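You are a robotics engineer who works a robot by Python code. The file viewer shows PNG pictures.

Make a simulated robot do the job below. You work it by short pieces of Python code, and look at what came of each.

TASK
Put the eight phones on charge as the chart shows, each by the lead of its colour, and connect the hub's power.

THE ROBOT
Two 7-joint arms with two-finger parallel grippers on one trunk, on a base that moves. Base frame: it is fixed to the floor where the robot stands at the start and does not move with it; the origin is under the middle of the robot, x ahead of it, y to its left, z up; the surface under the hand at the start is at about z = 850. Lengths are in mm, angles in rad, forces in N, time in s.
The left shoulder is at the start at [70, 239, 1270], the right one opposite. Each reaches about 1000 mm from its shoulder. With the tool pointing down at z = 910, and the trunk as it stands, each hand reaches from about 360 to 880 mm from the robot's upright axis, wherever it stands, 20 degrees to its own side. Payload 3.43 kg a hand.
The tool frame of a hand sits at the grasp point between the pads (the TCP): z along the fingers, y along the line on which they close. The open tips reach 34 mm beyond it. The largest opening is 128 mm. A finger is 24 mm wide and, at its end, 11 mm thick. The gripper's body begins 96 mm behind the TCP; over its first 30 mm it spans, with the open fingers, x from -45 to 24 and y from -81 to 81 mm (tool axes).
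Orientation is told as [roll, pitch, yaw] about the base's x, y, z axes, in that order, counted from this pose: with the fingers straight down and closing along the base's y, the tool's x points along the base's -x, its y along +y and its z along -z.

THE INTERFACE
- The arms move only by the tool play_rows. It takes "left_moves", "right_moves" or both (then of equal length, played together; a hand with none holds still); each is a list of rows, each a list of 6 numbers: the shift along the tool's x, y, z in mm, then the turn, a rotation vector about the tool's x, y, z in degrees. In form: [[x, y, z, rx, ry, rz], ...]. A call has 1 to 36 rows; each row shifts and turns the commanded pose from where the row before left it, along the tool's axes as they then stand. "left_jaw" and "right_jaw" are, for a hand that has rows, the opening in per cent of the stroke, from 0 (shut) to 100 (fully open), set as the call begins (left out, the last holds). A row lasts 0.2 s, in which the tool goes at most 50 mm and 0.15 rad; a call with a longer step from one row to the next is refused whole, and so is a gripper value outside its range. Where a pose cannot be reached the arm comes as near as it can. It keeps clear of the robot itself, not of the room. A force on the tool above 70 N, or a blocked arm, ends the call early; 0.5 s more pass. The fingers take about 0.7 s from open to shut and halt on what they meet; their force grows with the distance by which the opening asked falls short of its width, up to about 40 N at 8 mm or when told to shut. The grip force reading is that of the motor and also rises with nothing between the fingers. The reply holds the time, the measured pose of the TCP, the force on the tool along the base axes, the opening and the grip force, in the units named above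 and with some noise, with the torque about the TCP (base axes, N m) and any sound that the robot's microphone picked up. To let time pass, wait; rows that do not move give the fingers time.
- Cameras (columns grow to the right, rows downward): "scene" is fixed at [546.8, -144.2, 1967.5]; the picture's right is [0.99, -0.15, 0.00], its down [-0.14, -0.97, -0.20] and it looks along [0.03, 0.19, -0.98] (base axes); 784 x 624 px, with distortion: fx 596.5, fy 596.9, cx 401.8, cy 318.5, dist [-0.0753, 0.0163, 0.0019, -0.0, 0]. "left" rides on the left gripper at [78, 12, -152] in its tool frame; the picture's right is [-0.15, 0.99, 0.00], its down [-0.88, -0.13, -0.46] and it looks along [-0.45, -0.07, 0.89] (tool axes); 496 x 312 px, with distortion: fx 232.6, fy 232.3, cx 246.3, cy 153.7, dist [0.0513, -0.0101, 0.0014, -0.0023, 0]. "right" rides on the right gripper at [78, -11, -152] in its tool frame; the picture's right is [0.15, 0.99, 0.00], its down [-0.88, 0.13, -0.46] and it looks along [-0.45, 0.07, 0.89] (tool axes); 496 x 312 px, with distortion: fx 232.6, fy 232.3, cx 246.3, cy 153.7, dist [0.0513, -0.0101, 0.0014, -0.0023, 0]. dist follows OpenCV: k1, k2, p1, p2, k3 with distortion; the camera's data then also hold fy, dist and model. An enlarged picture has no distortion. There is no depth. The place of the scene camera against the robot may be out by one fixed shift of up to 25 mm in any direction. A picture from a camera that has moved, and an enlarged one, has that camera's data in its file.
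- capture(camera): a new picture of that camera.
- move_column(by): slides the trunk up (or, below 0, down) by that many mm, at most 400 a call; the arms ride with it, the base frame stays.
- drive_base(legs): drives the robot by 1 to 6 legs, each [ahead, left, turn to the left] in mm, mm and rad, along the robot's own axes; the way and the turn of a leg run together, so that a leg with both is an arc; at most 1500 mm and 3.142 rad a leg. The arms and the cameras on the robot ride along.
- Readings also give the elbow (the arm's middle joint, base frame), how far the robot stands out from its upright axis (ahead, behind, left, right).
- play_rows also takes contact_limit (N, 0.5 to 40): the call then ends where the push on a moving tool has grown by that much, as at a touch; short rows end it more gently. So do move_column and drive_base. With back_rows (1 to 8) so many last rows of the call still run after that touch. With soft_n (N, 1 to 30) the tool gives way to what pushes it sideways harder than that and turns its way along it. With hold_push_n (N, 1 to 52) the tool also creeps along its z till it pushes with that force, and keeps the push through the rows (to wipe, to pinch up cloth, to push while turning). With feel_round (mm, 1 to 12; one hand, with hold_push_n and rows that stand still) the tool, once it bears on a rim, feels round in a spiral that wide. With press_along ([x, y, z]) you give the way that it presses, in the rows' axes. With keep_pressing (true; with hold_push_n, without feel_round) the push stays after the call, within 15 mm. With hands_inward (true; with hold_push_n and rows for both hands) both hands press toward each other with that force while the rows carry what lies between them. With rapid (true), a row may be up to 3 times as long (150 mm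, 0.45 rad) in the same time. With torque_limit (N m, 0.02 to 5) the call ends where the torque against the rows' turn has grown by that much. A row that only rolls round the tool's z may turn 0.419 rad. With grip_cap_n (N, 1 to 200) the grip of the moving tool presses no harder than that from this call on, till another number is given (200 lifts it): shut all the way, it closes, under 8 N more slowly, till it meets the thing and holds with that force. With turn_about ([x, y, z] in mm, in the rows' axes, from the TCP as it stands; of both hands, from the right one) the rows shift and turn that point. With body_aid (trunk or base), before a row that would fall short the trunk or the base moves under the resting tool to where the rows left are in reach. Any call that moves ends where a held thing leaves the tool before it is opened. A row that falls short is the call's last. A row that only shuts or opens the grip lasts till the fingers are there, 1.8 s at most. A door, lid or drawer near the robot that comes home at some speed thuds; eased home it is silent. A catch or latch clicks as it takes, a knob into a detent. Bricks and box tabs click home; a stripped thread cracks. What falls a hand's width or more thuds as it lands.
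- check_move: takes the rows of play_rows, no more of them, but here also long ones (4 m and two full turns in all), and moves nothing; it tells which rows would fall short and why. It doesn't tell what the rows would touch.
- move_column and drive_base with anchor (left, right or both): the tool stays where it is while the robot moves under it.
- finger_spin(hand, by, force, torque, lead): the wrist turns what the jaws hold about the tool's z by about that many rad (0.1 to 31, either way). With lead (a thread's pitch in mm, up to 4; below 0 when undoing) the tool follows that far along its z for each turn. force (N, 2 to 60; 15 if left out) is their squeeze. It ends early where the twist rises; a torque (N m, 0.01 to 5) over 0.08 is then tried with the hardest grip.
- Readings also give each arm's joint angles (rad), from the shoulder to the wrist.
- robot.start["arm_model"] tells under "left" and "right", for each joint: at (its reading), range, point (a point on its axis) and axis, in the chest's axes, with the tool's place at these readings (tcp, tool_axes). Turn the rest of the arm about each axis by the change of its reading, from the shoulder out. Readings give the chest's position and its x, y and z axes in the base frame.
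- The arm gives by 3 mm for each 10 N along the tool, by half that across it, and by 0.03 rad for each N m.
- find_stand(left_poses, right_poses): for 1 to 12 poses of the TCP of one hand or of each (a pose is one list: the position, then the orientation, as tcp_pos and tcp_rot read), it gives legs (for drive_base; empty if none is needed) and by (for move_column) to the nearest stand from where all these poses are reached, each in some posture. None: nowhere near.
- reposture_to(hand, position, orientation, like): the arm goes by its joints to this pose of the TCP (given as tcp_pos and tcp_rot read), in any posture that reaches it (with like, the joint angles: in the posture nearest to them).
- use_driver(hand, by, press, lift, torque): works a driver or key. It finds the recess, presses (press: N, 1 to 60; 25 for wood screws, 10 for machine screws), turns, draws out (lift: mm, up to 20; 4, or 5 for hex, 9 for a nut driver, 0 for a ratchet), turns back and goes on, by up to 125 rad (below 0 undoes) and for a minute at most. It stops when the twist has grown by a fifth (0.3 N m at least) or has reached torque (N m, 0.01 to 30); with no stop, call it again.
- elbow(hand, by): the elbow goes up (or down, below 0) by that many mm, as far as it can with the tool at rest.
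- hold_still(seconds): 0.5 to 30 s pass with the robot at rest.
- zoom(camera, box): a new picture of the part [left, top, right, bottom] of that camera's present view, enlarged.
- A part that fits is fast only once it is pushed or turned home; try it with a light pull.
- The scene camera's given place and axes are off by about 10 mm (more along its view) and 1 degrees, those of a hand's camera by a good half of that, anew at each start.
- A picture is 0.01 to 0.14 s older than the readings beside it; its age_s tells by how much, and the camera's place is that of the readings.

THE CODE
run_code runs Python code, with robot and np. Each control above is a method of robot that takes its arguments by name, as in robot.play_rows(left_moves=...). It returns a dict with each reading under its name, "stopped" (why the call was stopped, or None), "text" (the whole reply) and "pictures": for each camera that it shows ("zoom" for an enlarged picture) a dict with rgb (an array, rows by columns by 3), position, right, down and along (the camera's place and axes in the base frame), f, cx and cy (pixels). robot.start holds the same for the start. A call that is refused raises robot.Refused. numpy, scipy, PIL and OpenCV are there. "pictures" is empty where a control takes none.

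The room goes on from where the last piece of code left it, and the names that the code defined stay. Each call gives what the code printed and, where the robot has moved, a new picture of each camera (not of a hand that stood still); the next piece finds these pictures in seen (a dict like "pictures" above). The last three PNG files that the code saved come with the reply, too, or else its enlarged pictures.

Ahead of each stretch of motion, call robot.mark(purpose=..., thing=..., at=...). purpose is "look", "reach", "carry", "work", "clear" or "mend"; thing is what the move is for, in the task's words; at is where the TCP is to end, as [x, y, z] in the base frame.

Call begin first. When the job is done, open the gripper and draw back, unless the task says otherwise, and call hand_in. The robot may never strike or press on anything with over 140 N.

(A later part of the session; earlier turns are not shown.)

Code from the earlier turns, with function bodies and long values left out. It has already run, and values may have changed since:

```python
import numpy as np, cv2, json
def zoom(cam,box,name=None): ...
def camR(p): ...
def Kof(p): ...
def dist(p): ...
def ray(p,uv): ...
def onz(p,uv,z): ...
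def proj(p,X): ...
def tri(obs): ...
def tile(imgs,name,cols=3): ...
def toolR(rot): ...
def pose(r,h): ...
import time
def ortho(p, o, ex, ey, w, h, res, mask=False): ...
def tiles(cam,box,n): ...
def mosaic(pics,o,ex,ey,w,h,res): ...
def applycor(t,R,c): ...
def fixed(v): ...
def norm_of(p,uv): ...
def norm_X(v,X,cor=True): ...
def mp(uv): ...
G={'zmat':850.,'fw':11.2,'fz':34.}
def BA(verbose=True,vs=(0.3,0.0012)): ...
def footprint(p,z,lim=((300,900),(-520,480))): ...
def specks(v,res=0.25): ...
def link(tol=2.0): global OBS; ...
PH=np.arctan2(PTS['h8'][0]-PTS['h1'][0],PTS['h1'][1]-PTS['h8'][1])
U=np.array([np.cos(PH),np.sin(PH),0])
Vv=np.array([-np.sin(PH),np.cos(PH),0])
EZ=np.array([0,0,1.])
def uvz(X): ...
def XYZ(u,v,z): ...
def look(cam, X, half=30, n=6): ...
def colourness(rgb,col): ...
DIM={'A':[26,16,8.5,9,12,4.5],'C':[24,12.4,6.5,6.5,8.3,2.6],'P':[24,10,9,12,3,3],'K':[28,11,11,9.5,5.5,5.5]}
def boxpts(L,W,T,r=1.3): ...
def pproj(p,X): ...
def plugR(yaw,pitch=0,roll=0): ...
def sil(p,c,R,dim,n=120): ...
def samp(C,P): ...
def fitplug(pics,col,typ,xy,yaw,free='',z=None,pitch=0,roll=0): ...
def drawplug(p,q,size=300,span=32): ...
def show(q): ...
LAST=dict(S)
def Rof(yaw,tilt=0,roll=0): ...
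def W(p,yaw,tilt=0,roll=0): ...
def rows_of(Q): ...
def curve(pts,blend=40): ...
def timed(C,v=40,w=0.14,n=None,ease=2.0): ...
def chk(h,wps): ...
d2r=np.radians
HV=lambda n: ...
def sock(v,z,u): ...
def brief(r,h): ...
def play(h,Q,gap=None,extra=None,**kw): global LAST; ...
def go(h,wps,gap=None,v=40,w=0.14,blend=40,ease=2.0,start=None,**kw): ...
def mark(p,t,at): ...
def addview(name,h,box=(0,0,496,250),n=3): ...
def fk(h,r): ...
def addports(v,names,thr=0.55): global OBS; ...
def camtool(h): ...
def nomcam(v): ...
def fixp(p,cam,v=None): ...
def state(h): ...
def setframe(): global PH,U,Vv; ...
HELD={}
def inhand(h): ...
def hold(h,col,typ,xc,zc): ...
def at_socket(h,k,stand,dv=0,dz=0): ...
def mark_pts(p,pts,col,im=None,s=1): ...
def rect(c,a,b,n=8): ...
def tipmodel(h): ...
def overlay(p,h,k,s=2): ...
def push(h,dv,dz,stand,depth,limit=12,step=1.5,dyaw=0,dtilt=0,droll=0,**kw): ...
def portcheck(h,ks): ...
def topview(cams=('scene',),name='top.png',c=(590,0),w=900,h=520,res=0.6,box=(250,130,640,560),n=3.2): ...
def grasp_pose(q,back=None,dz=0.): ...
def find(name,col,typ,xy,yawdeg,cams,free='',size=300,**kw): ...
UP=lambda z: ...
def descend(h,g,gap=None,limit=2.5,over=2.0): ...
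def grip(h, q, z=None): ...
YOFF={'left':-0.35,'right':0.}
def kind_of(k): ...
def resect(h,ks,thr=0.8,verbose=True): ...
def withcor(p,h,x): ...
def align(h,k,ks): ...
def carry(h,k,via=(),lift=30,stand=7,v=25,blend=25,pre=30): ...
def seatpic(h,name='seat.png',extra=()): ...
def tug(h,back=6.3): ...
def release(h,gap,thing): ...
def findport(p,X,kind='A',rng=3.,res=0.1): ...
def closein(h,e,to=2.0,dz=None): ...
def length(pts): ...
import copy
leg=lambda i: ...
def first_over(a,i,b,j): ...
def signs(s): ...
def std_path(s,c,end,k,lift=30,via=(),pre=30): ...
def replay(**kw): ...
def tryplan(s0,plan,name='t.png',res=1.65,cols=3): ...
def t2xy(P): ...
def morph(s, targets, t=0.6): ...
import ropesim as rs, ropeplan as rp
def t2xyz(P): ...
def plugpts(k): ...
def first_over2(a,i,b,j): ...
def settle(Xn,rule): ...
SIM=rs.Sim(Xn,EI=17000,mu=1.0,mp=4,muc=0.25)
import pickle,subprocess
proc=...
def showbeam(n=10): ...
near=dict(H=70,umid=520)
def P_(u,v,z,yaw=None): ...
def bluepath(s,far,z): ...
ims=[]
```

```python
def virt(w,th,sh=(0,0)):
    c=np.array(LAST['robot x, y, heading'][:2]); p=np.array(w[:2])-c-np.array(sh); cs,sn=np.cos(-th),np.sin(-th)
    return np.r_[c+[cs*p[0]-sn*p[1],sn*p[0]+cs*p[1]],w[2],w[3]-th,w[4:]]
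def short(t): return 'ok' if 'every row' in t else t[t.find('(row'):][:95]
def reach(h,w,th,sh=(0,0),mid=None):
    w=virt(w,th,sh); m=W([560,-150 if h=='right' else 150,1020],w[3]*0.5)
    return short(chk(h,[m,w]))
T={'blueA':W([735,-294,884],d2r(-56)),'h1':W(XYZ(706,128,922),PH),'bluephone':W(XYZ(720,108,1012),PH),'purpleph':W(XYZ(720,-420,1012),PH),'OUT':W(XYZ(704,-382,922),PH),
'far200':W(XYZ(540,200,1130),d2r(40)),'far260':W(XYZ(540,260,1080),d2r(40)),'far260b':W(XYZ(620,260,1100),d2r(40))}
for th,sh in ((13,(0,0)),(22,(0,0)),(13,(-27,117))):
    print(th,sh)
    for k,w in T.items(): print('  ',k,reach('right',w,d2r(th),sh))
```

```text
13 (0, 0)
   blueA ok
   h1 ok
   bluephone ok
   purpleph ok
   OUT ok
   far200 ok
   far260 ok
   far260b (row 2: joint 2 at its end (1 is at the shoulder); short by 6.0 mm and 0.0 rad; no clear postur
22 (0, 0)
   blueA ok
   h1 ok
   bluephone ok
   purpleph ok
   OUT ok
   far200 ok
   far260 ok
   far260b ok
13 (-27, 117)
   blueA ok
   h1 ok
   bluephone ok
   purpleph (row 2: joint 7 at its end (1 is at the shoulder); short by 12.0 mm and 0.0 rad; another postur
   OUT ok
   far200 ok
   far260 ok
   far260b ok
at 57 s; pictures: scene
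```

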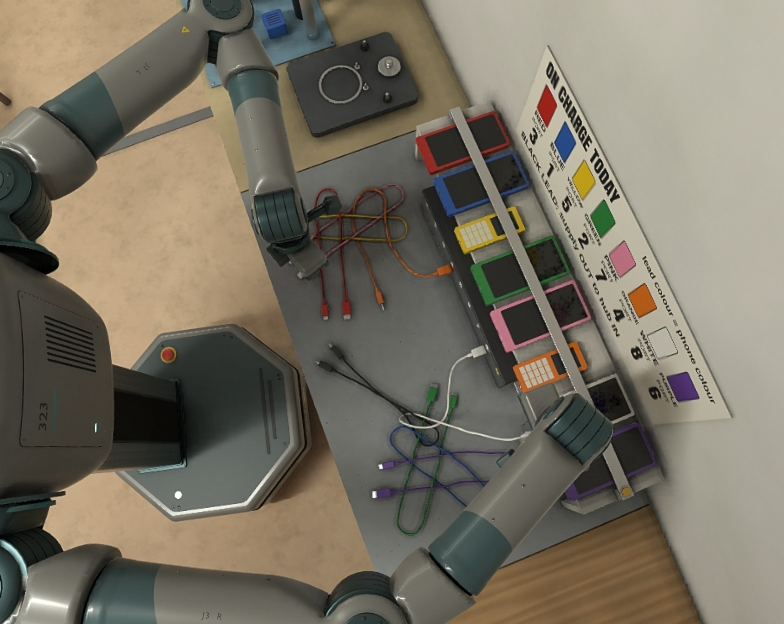

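```python
SL=copy.deepcopy(SIM)
for c in ('pink','red','yellow'): rp.do(SL,c,0)
def bluepath(s,far=260,z=200,u=540):
    p,yaw,_=s.pose('blue',0)
    return [np.r_[p+[0,0,50],yaw],P_(540,-280,80,-20),P_(520,0,90,30),P_(u,far,z,40),P_(u,far,z,40),P_(650,150,90),rs.sk('h1',45),rs.sk('h1',12),rs.sk('h1')]
ims=[];ST={}
for order in ('bpg','pgb','pbg'):
    s=copy.deepcopy(SL)
    for o in order:
        r=rp.do(s,'blue',0,path=bluepath(s)) if o=='b' else rp.do(s,'purple',0,**near) if o=='p' else rp.do(s,'green',0,H=115)
        print(order,rp.fmt(r)); ims.append(s.draw(1.65,order+' '+o))
    print('   ',[(c,e,s.status(c,e)[3]) for c in rs.NAMES for e in (0,1) if (c,e) not in s.fix]); ST[order]=s
tile(ims,'t.png',3)
```

```text
bpg blueA->h1 at [ 735. -296.    4.] yaw -56 pit 0 cov [] block [] T 90/17
bpg purpleA->h6 at [ 519. -233.    4.] yaw 179 pit 0 cov [] block [] T 33/17
bpg greenA->h2 at [629. -74.   4.] yaw 78 pit 1 cov ['purple'] block [] T 39/19
    [('orange', 1, []), ('red', 1, []), ('pink', 1, ['blue']), ('yellow', 1, []), ('black', 0, []), ('black', 1, []), ('green', 1, ['purple', 'white']), ('blue', 1, ['black']), ('purple', 1, [])]
pgb purpleA->h6 at [ 518. -232.    4.] yaw 179 pit 0 cov [] block [] T 38/20
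pgb greenA->h2 at [631. -67.   4.] yaw 80 pit 0 cov [] block [] T 39/19
pgb blueA->h1 at [ 733. -294.    4.] yaw -56 pit 0 cov [] block [] T 77/17
    [('orange', 1, []), ('red', 1, []), ('pink', 1, ['blue', 'red']), ('yellow', 1, []), ('black', 0, []), ('black', 1, []), ('green', 1, ['white']), ('blue', 1, ['green']), ('purple', 1, [])]
pbg purpleA->h6 at [ 518. -232.    4.] yaw 179 pit 0 cov [] block [] T 38/20
pbg blueA->h1 at [ 734. -295.    4.] yaw -56 pit 0 cov [] block [] T 78/17
pbg greenA->h2 at [630. -65.   4.] yaw 75 pit 1 cov ['purple'] block [] T 44/23
    [('orange', 1, []), ('red', 1, []), ('pink', 1, ['blue']), ('yellow', 1, []), ('black', 0, []), ('black', 1, []), ('green', 1, ['white']), ('blue', 1, ['green']), ('purple', 1, [])]
at 57 s; pictures: t.png
```

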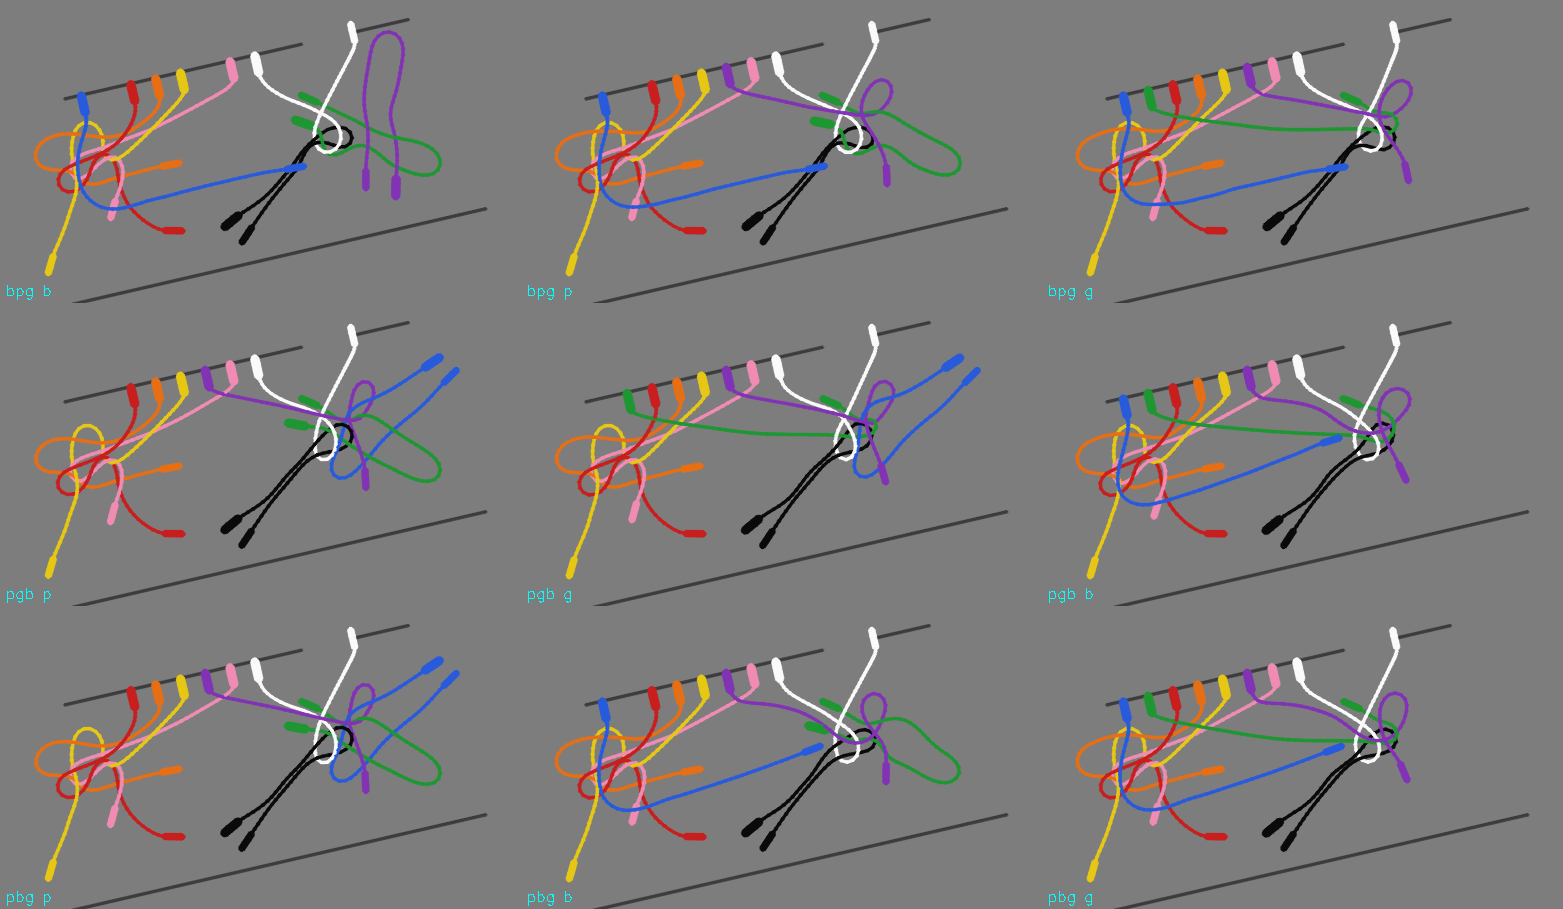

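```python
qv=find('vA','purple','A',(518,-232),-180,['scene'])
g=grasp_pose(qv)
release('right',22,'white lead, phone plug')
mark('reach','purple lead, hub plug',g)
s=state('right')
r=go('right',[s+UP(28)-W(3*U,0),s+UP(45)-W(60*U+25*Vv,0.4),g+UP(100),g+UP(22)],v=35,blend=[12,30,50],gap=None)
q=find('pA','pink','A',(426,210),-148,['left'],size=450)
```

```text
vA x 517.13 y -230.94 z 852.62 yaw -180.87 pitch 0.00 roll 0.00 L 26.00 W 16.00 T 8.00 score 0.29
t 58.2 stop None | pos [774.9, -162.1, 1012.8] rot [0.001, -0.006, 0.227] F [-0.6, 0.0, -0.3] M [-0.02, 0.01, -0.04] gap 22.3 grip 0.0 | right joints allow a turn about the tool's z of: [5.76, -0.175]
t 65.2 stop None | pos [520.0, -230.9, 907.8] rot [0.006, -0.007, 3.123] F [0.4, -0.3, -0.7] M [0.01, -0.02, 0.0] gap 22.3 grip 0.1 | right joints allow a turn about the tool's z of: [1.745, -4.189]
   err [0.87 0.07 1.3 ] [-0.19  0.4   0.34]
pA x 424.20 y 210.27 z 852.62 yaw -149.57 pitch 0.00 roll 0.00 L 26.00 W 16.00 T 8.00 score 0.45
at 65 s; pictures: scene, right, fit.png
```

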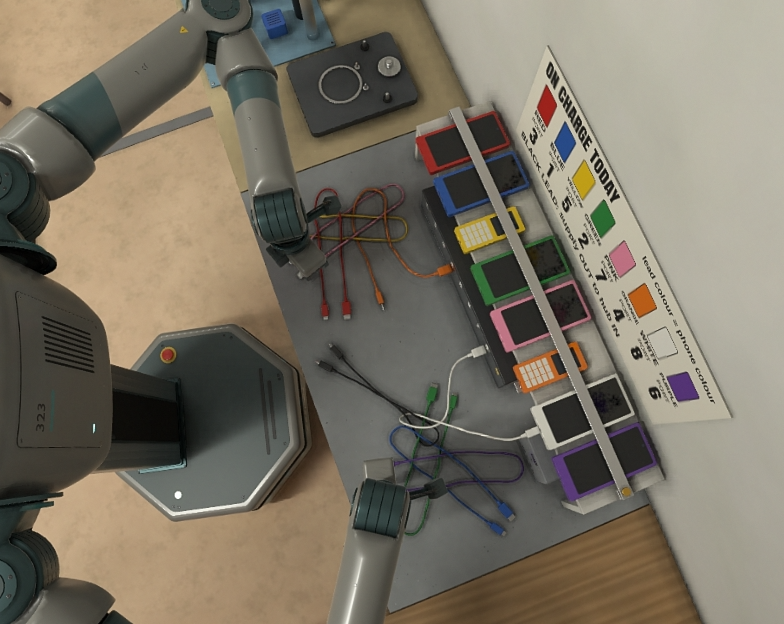

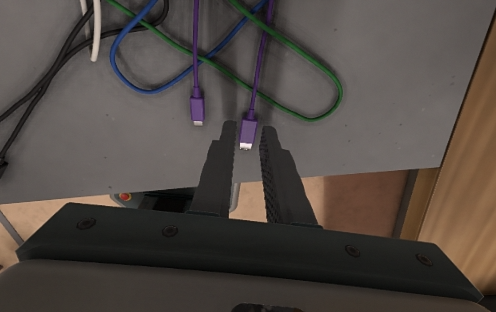

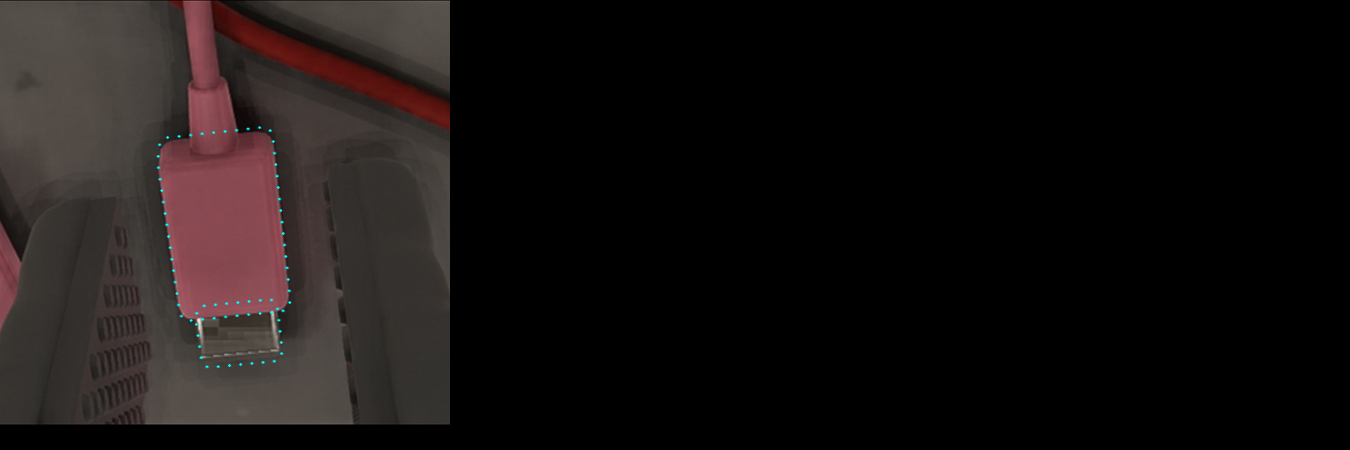

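```python
def pics_of(views,X,margin=22):
    out=[]
    for v in views:
        best=None
        for p in fixed(v):
            uv=pproj(p,np.array([X],float))[0]; h,w=p['rgb'].shape[:2]; k=p['f']/((np.array(X)-p['position'])@p['along'])
            m=min(uv[0],uv[1],w-uv[0],h-uv[1])/k
            if best is None or m>best[0]: best=(m,p)
        if best[0]>margin*0.6: out.append(best[1])
    return out
pics=pics_of(['S0','L0','R0'],[425,210,852])+[fixp(look('left',[425,210,852]),'left','L4'),look('right',[425,210,852])]
q2=fitplug(pics[:4],'pink','A',(425,210),d2r(-149.5),'z pitch'); print(show(q2))
tile([drawplug(p,q2,380) for p in pics],'fit.png',4)
```

```text
x 424.99 y 211.20 z 852.60 yaw -149.33 pitch 2.04 roll 0.00 L 26.00 W 16.00 T 8.00 score 0.38
at 65 s; pictures: fit.png
```

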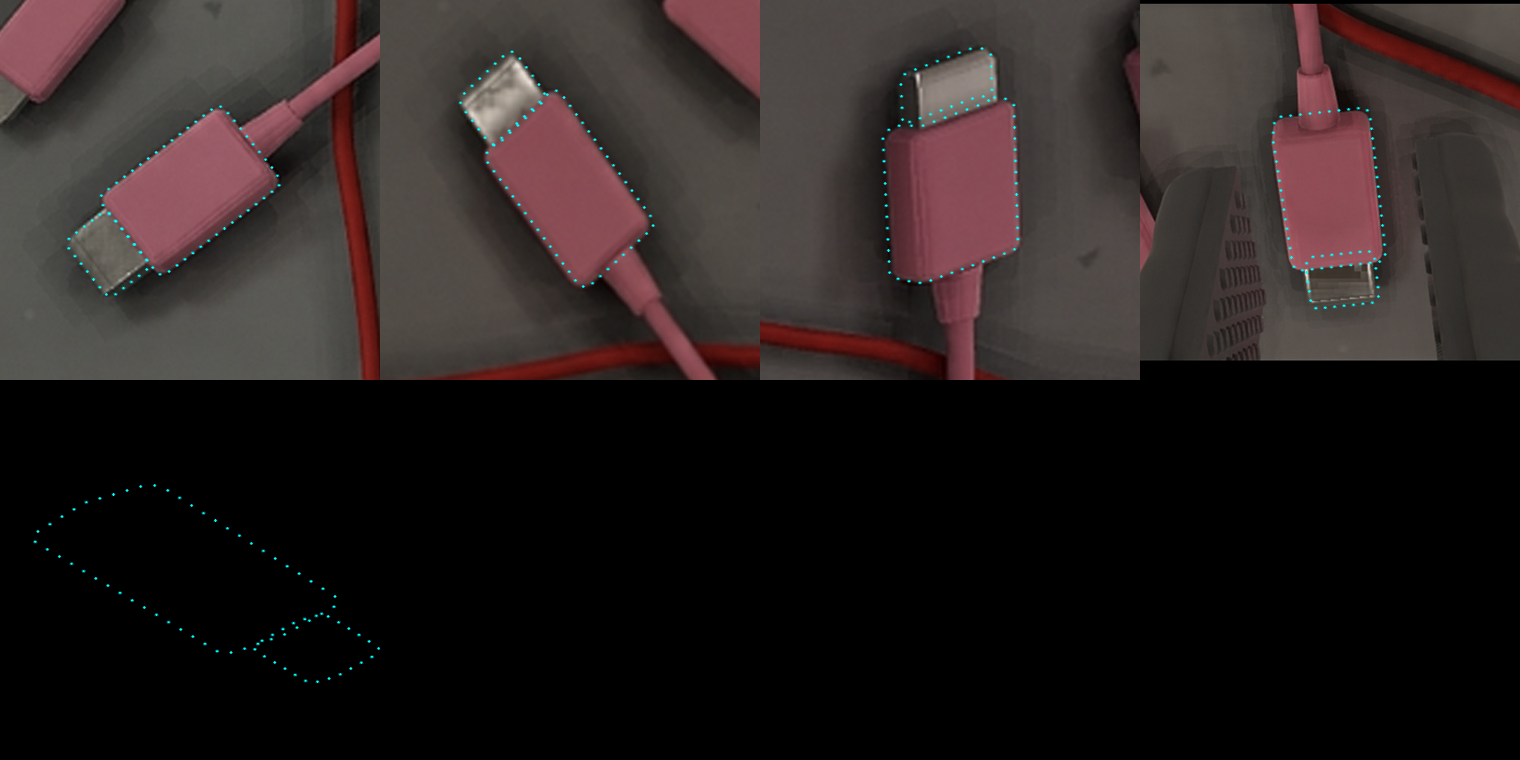

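```python
_hold=hold
def hold(h,col,typ,xc,zc):
    _hold(h,col,typ,xc,zc); HELD[h]['tip'][1]=YOFF[h]
mark('reach','pink lead, hub plug',grasp_pose(q))
descend('left',grasp_pose(q,back=1.5),gap=None)
grip('left',q)
```

```text
t 67.4 stop None | pos [424.7, 210.7, 885.2] rot [0.003, -0.003, -2.609] F [0.0, 0.5, -0.8] M [-0.02, 0.01, 0.0] gap 25.8 grip 0.0 | left joints allow a turn about the tool's z of: [1.92, -4.363]
   err [-0.79 -0.33  2.65] [0.08 0.17 0.17]
before grip x 423.33 y 210.26 z 852.62 yaw -149.43 pitch 0.00 roll 0.00 L 26.00 W 16.00 T 8.00 score 0.40 in tool [-1.31 -0.41 32.58]
t 67.9 stop None | pos [424.6, 210.8, 885.3] rot [0.003, -0.005, -2.609] F [-0.8, 0.5, -0.6] M [0.02, -0.02, 0.0] gap 14.7 grip 40.5 | left joints allow a turn about the tool's z of: [1.92, -4.363] / left_mean force: [-0.14, -0.08, -0.54]
at 68 s; pictures: scene, left, fit.png
```

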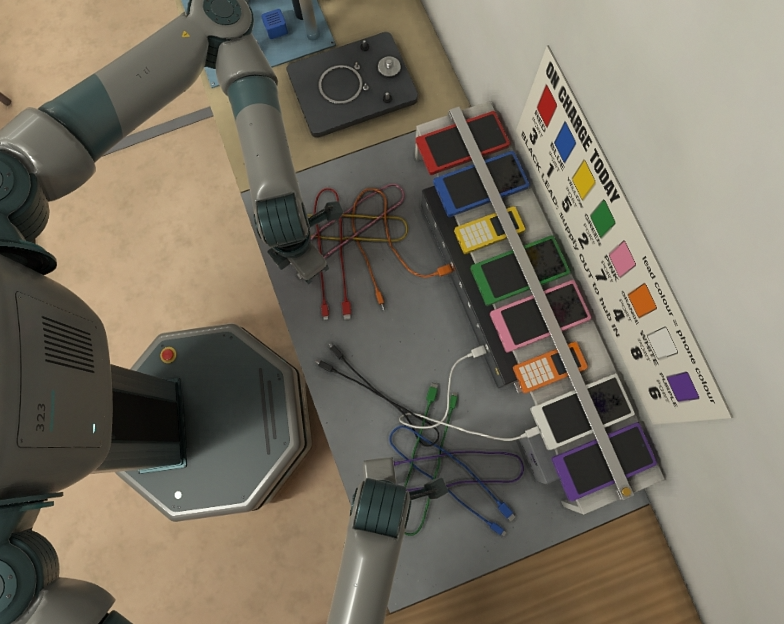

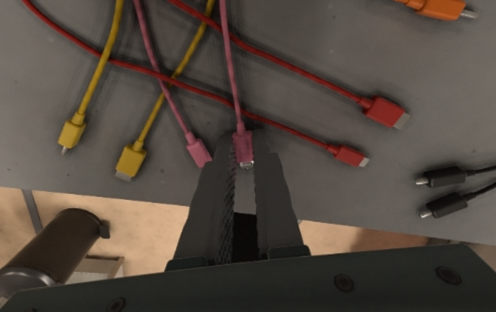

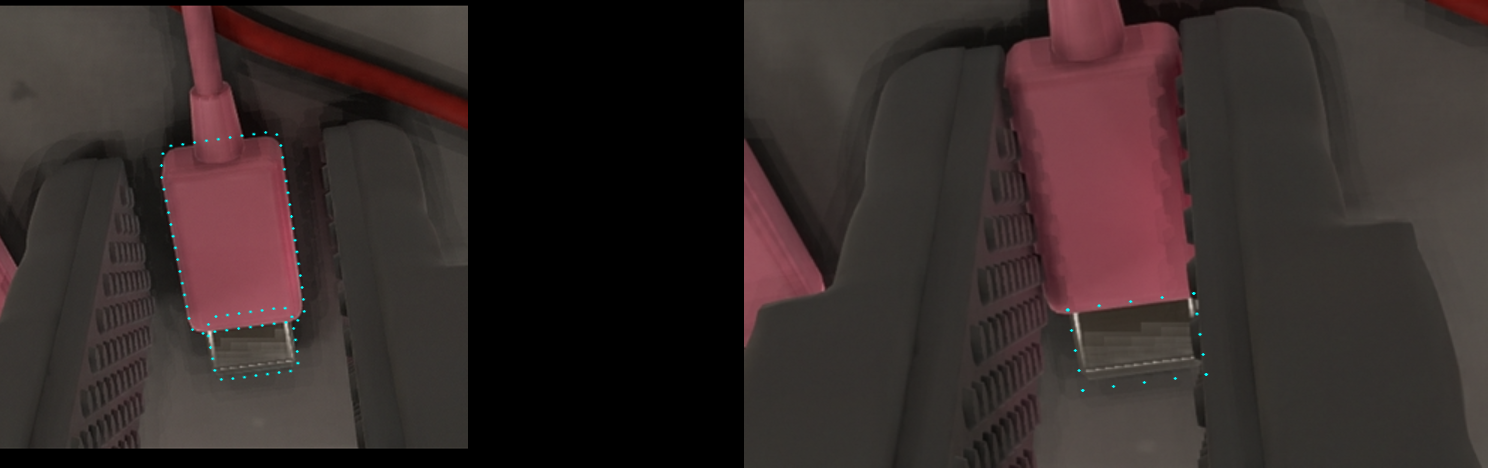

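```python
LASTQ={}
_play=play
def play(h,Q,gap=None,extra=None,**kw):
    r=_play(h,Q,gap,extra,**kw)
    if not isinstance(Q,list): LASTQ[h]=Q[-1].copy() if r['stopped'] is None else state(h)
    return r
LASTQ['left']=state('left')-UP(2.4)
def tcp_for(h,p,yaw):
    H=HELD[h]; R=Rof(yaw,H['tilt']); return W(np.array([p[0],p[1],p[2]+G['zmat']])-R@H['c'],yaw,H['tilt'])
def carry2(h,k,H=90,umid=None,stand=5,v=25,pre=36,dry=False):
    s=state(h); t,R=pose(LAST,h); p=t+R@HELD[h]['c']-G['zmat']*EZ; yaw=s[3]
    e=at_socket(h,k,pre); pe=e[:3]+Rof(PH)@HELD[h]['c']-G['zmat']*EZ
    wps=[s+UP(min(H,40))]
    if np.linalg.norm(pe[:2]-p[:2])>120:
        for f,hh in ((0.25,H),(0.7,max(H,pe[2]*0.5+H*0.5))):
            m=p*(1-f)+pe*f; m[2]=hh
            if umid is not None: m+=U*(umid-m@U)
            elif m@U>660: m+=U*(660-m@U)
            wps.append(tcp_for(h,m,yaw*(1-f)+PH*f))
    wps+=[e,at_socket(h,k,stand)]
    if dry: return wps
    return gomany(h,wps,v=v,start=LASTQ[h],blend=[25]+[60]*(len(wps)-3)+[25])
def gomany(h,wps,v=25,w=0.13,start=None,blend=40,gap=None):
    Q=timed(curve([state(h) if start is None else start]+list(wps),blend),v,w)
    if len(Q)>37: 
        Q=timed(curve([state(h) if start is None else start]+list(wps),blend),v*1.6,0.145)
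    ck=robot.check_move(**{h+'_moves':rows_of(Q[:37])})['text']
    if 'every row' not in ck: print('NOT MOVED',ck); return None
    r=play(h,Q[:37],gap)
    if len(Q)>37 and r['stopped'] is None: r=play(h,Q[36:])
    return r
mark('carry','pink lead to hub port 7',at_socket('left','h7',-9))
r=carry2('left','h7')
e=align('left','h7',['h5','h6','IN','h3','OUT'])
```

```text
t 73.7 stop None | pos [703.3, 35.6, 924.3] rot [0.005, -0.015, 0.226] F [1.3, 0.2, -0.2] M [0.01, 0.03, -0.01] gap 14.8 grip 40.1 | left joints allow a turn about the tool's z of: [4.189, -1.92]
   err [ 0.96 -0.35  1.31] [-0.1   0.57  0.29]
resect ['h5', 'h6', 'IN', 'h3'] shift [-0.46 -0.27  0.1 ] rot [-0.01 -0.   -0.  ] res 0.4959338304038825
tip-socket [-4.28 -0.71  1.65] raw [-3.82 -0.44  1.54] lift 39.0 yaw,tilt,roll err [-0.1   0.57  0.29]
at 74 s; pictures: scene, left, align.png
```

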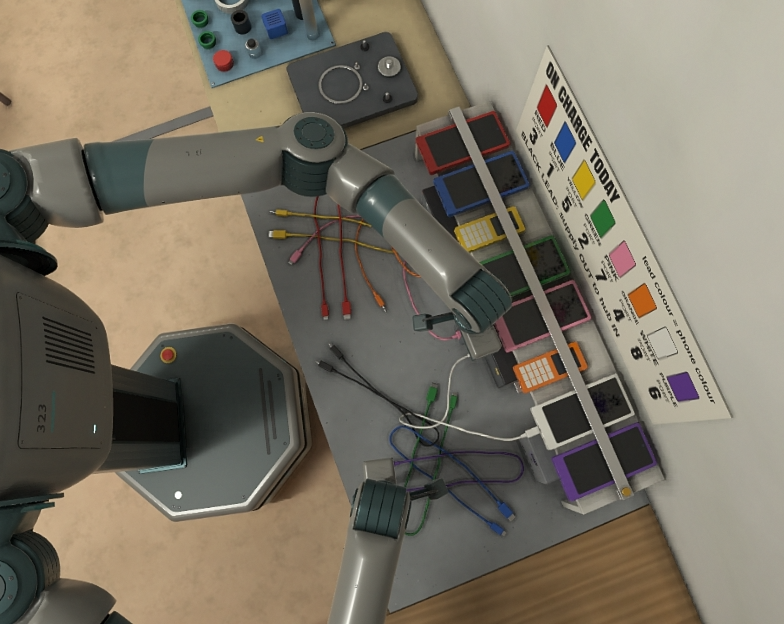

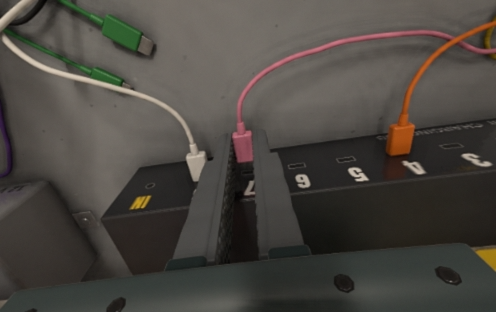

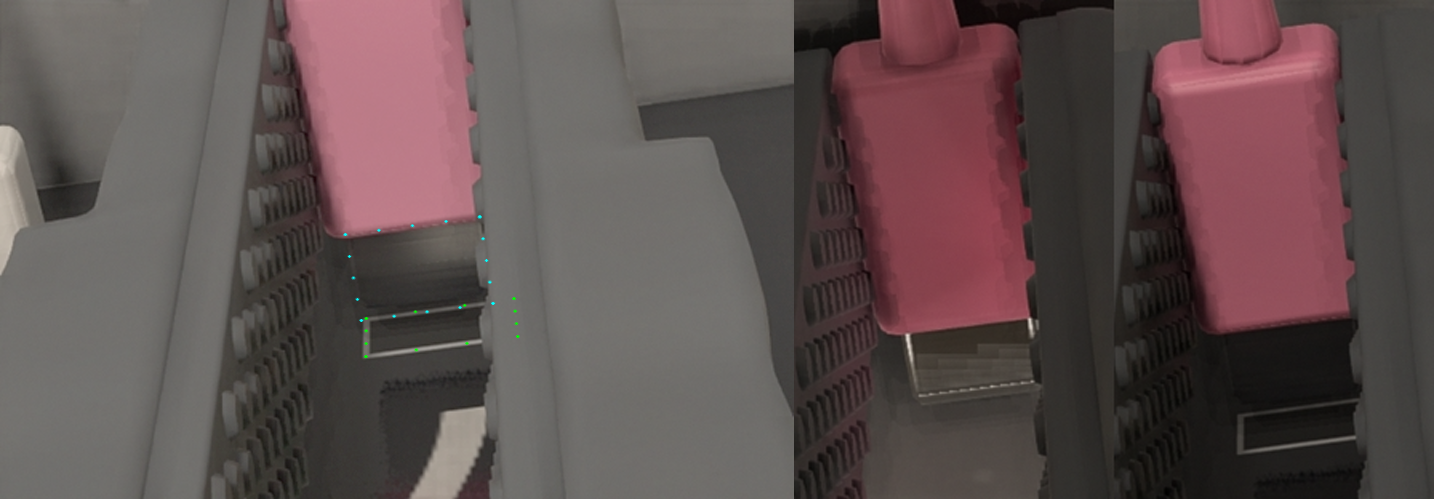

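```python
def insert(h,k,ks,e,thing,over=5.3,tol=0.55,limit=19,zbias=0.):
    typ=HELD[h]['typ']; mark('work',thing,at_socket(h,k,-DIM[typ][3]))
    e=e-[0,0,zbias]
    if max(abs(e[1]),abs(e[2]))>tol:
        closein(h,e,to=min(2.3,-e[0]-1)); e=align(h,k,ks)-[0,0,zbias]
    if max(abs(e[1]),abs(e[2]))>1.2: print('still off'); return
    r=push(h,-e[1],-e[2],-e[0],DIM[typ][3]+over,limit=limit,step=1.4)
    HELD[h]['seat']=seatpic(h); return r
r=insert('left','h7',['h5','h6','IN','h3'],e,'pink lead into hub port 7')
```

```text
t 75.3 stop None | pos [704.7, 38.1, 922.2] rot [0.002, 0.0, 0.224] F [0.8, -0.6, 0.7] M [0.01, -0.02, 0.01] gap 14.8 grip 39.7 | left joints allow a turn about the tool's z of: [4.189, -1.92]
   err [-0.37  1.36 -0.45] [-0.18 -0.46  0.03]
resect ['h5', 'h6', 'IN', 'h3'] shift [-0.18 -0.    1.02] rot [-0.03 -0.02  0.09] res 0.5706587473214305
tip-socket [-2.55  1.55  0.12] raw [-2.38  1.54 -0.91] lift 36.90000000000009 yaw,tilt,roll err [-0.21 -0.29  0.11]
still off
at 76 s; pictures: scene, align.png
```

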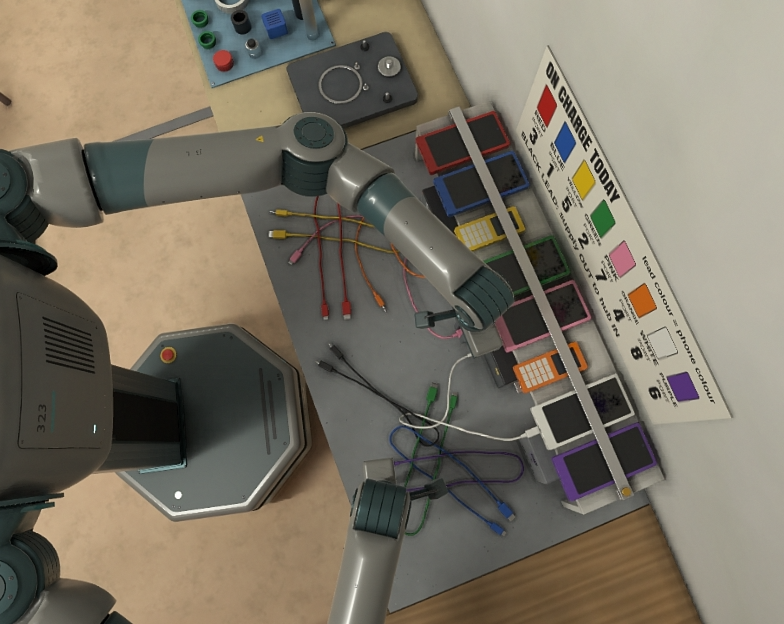

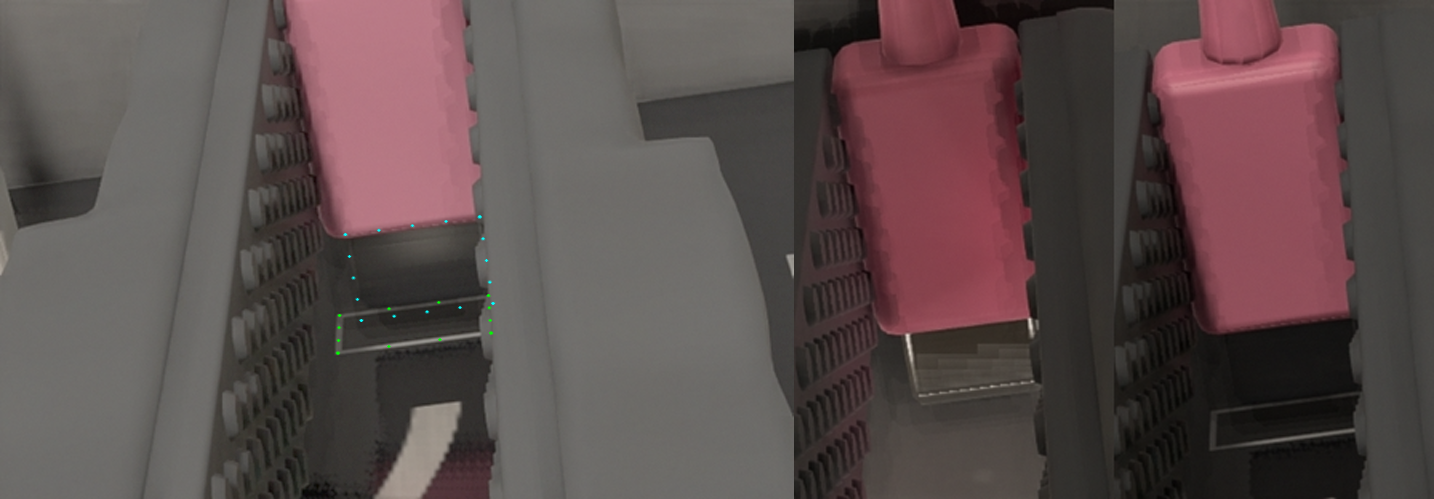

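```python
def closein(h,e,to=2.0,dz=None):
    s=state(h); dz=-e[2] if dz is None else dz
    d=W((-e[0]-to)*U-e[1]*Vv+dz*EZ,0)
    c=W(-e[1]*Vv+dz*EZ,0); a=d-c
    return play(h,np.array([s,s+0.7*c+0.35*a,s+c+0.8*a,s+d]))
r=insert('left','h7',['h5','h6','IN','h3'],np.array([-2.55,1.45,-0.2]),'pink lead into hub port 7')
```

```text
t 76.3 stop None | pos [708.0, 36.8, 922.9] rot [0.002, 0.0, 0.224] F [0.0, 0.5, -0.5] M [-0.02, -0.01, -0.04] gap 14.8 grip 39.6 | left joints allow a turn about the tool's z of: [4.189, -1.92]
   err [ 2.   -0.11  0.5 ] [ 0. -0.  0.]
resect ['h5', 'h6', 'h3'] shift [-2.12  0.62  0.07] rot [0.01 0.01 0.09] res 0.18867802017607332
tip-socket [-1.58  0.19 -0.15] raw [ 0.54 -0.47 -0.21] lift 37.60000000000002 yaw,tilt,roll err [-0.21 -0.29  0.11]
t 79.4 stop None | pos [716.6, 38.7, 922.9] rot [0.007, 0.012, 0.225] F [-8.5, -0.1, 0.8] M [0.0, 0.3, 0.04] gap 14.7 grip 39.8 | left joints allow a turn about the tool's z of: [4.014, -1.92] / heard: snap
   err [-6.92 -1.5  -0.15] [ 0.06 -0.69  0.29]
   moved [ 8.81 -0.09  0.  ] F [-8.3   1.82  0.8 ]
at 79 s; pictures: scene, left, align.png, seat.png
```

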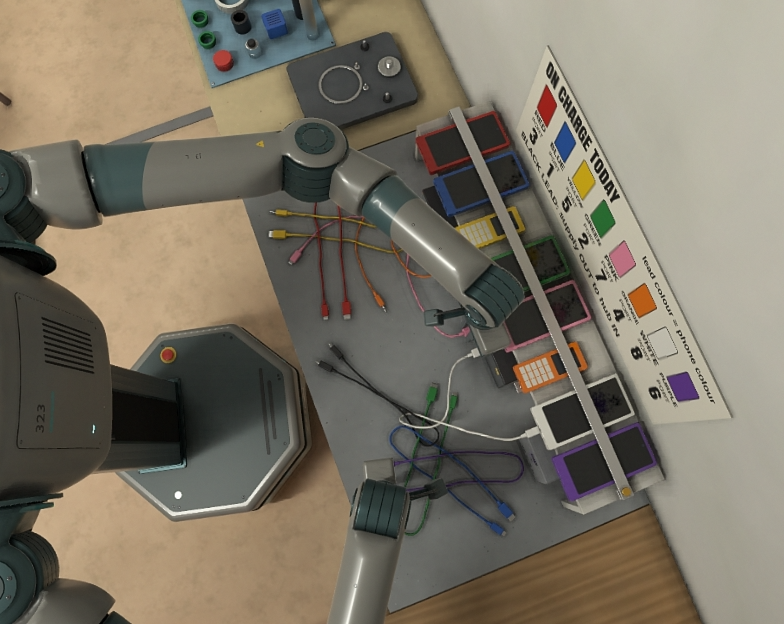

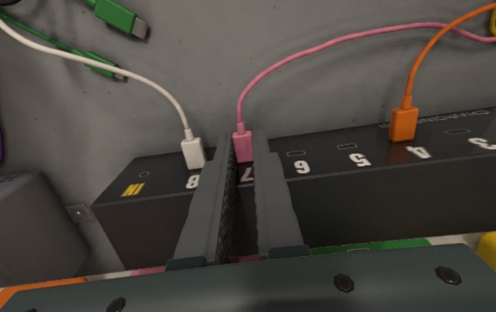

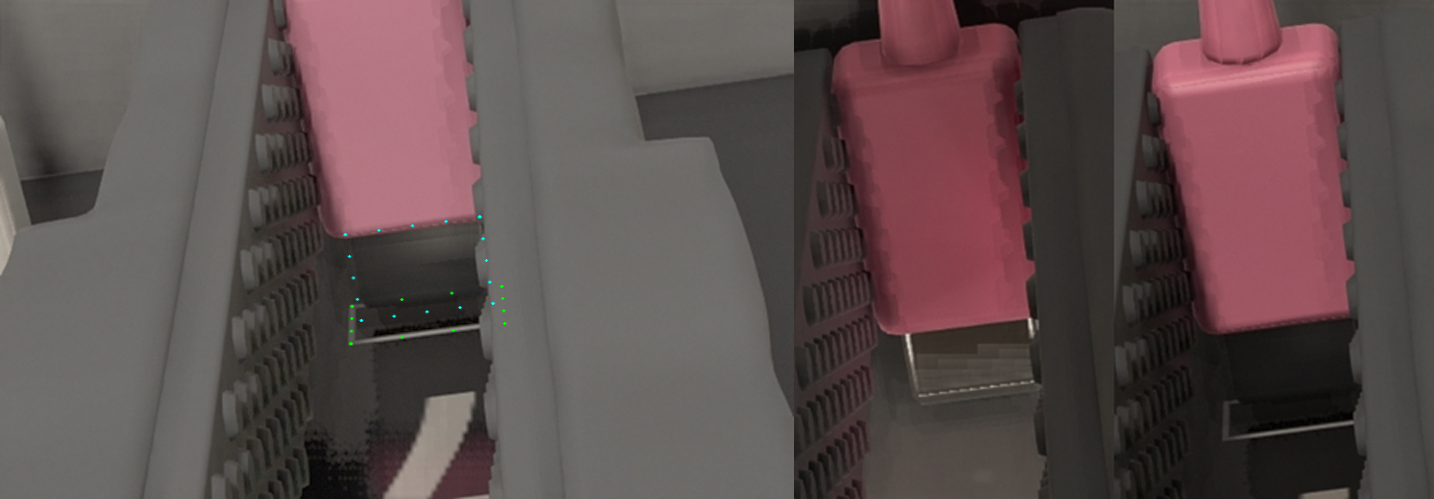

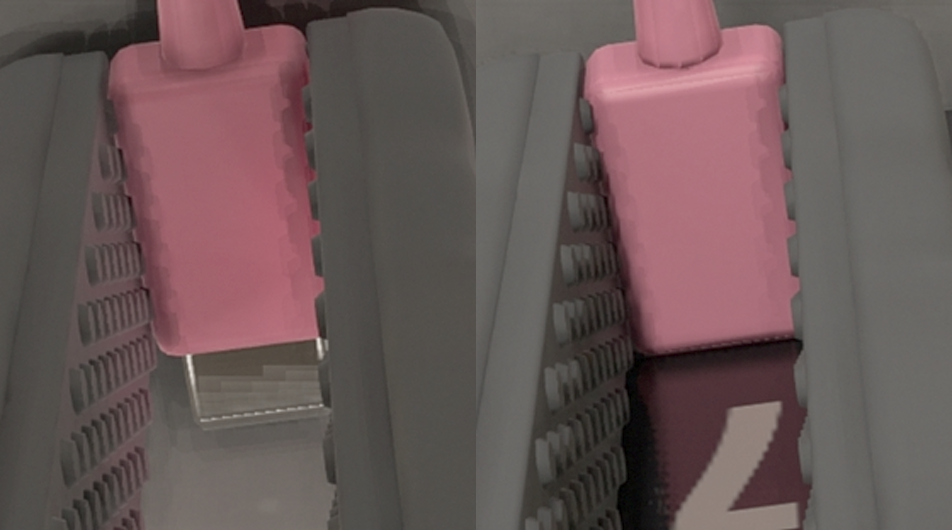

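```python
f=tug('left',6.3); seatpic('left',extra=[HELD['left']['seat']])
topview(c=(560,150),w=620,h=460,res=0.5,box=(250,150,520,420))
```

```text
t 80.7 stop None | pos [716.1, 38.6, 922.6] rot [0.001, -0.005, 0.223] F [3.0, 0.9, -0.3] M [0.01, -0.1, 0.01] gap 14.7 grip 39.8 | left joints allow a turn about the tool's z of: [4.189, -1.92] / left_mean force: [3.63, 0.73, -0.33]
   moved [-0.51  0.02 -0.3 ] pull [ 3.7  -0.11 -0.33]
at 81 s; pictures: scene, seat.png, top.png
```

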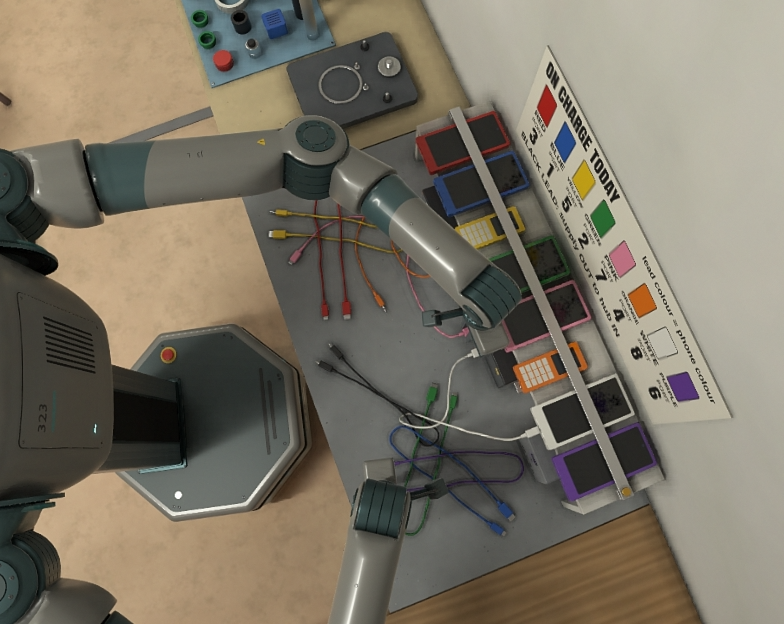

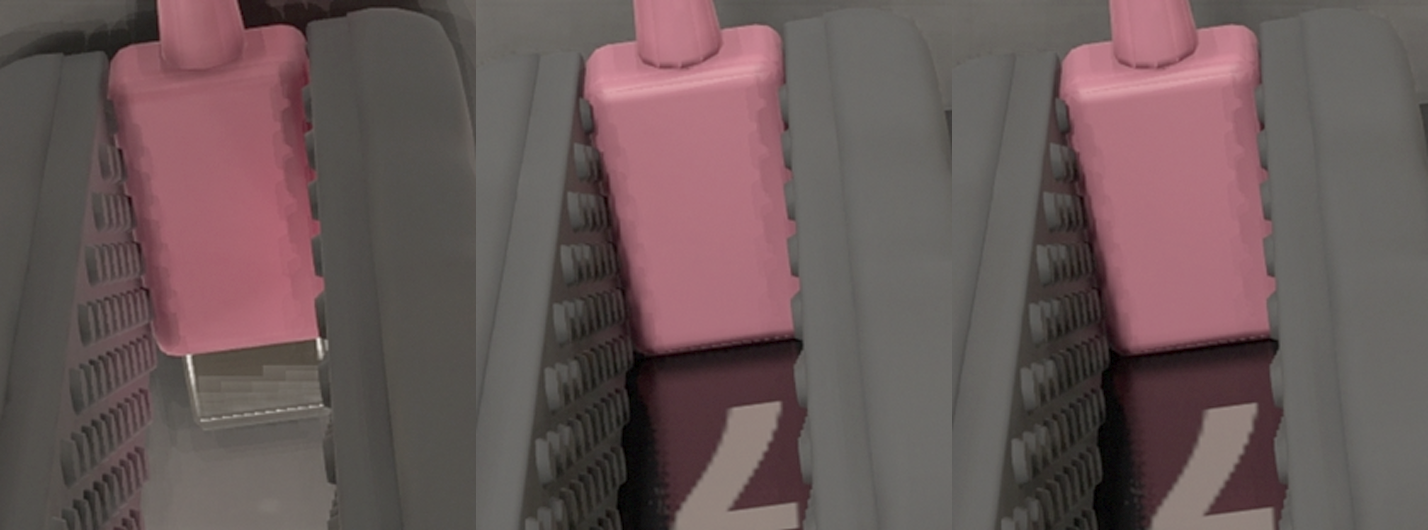

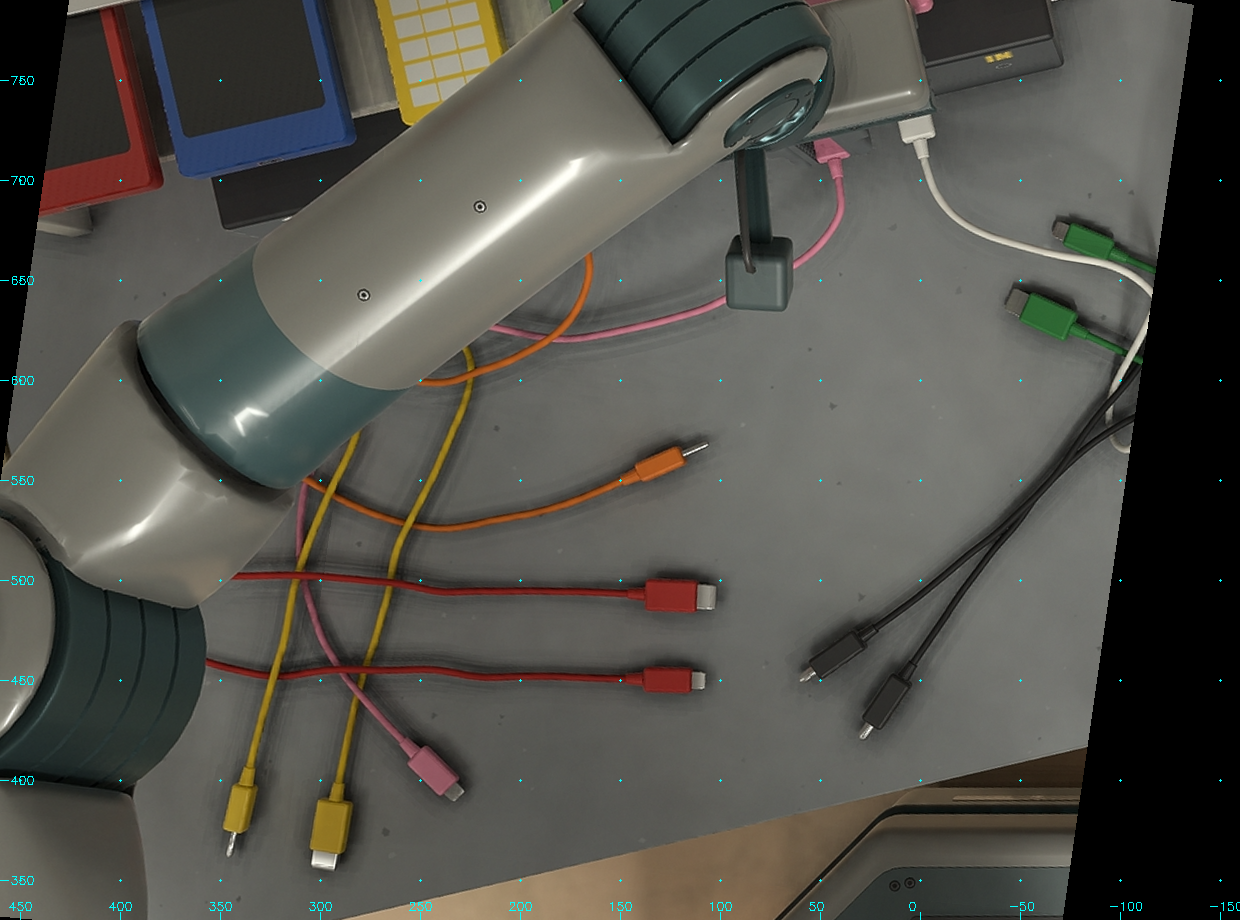

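```python
def goto_plug(h,q,thing,gap=None,high=70,back=None,via=None,hover=22,v=35):
    g=grasp_pose(q,back=back); mark('reach',thing,g); s=state(h)
    w1=s+UP(30)-W(3*U,0); w2=s+UP(45)-W(50*U,0); w2[3]+=(g[3]-s[3])*0.15
    w3=g+UP(high); w3[3]-=(g[3]-s[3])*0.03
    wps=[w1,w2]+(via or [])+[w3,g+UP(hover)]
    return gomany(h,wps,v=v,w=0.14,blend=[12,30]+[60]*len(via or [])+[35],gap=gap)
q=find('rA','red','A',(493,124),-90,['scene'])
release('left',26,'pink lead, hub plug')
goto_plug('left',q,'red lead, hub plug')
q=find('rA','red','A',(q['x'],q['y']),-90,['left'],size=450)
```

```text
rA x 492.49 y 124.60 z 852.62 yaw -92.25 pitch 0.00 roll 0.00 L 26.00 W 16.00 T 8.00 score 0.37
t 81.5 stop None | pos [715.6, 38.2, 922.2] rot [0.002, -0.005, 0.223] F [0.2, 0.7, -0.6] M [-0.01, 0.02, 0.02] gap 25.6 grip 0.0 | left joints allow a turn about the tool's z of: [4.189, -1.92]
t 85.6 stop None | pos [492.8, 126.0, 908.9] rot [-0.005, 0.001, -1.604] F [0.1, -0.4, -0.5] M [0.02, -0.01, -0.01] gap 25.6 grip 0.1 | left joints allow a turn about the tool's z of: [2.967, -3.316]
   err [ 0.23 -0.6   2.4 ] [ 0.34 -0.06 -0.29]
rA x 492.52 y 123.55 z 852.62 yaw -92.27 pitch 0.00 roll 0.00 L 26.00 W 16.00 T 8.00 score 0.41
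at 86 s; pictures: scene, left, fit.png
```

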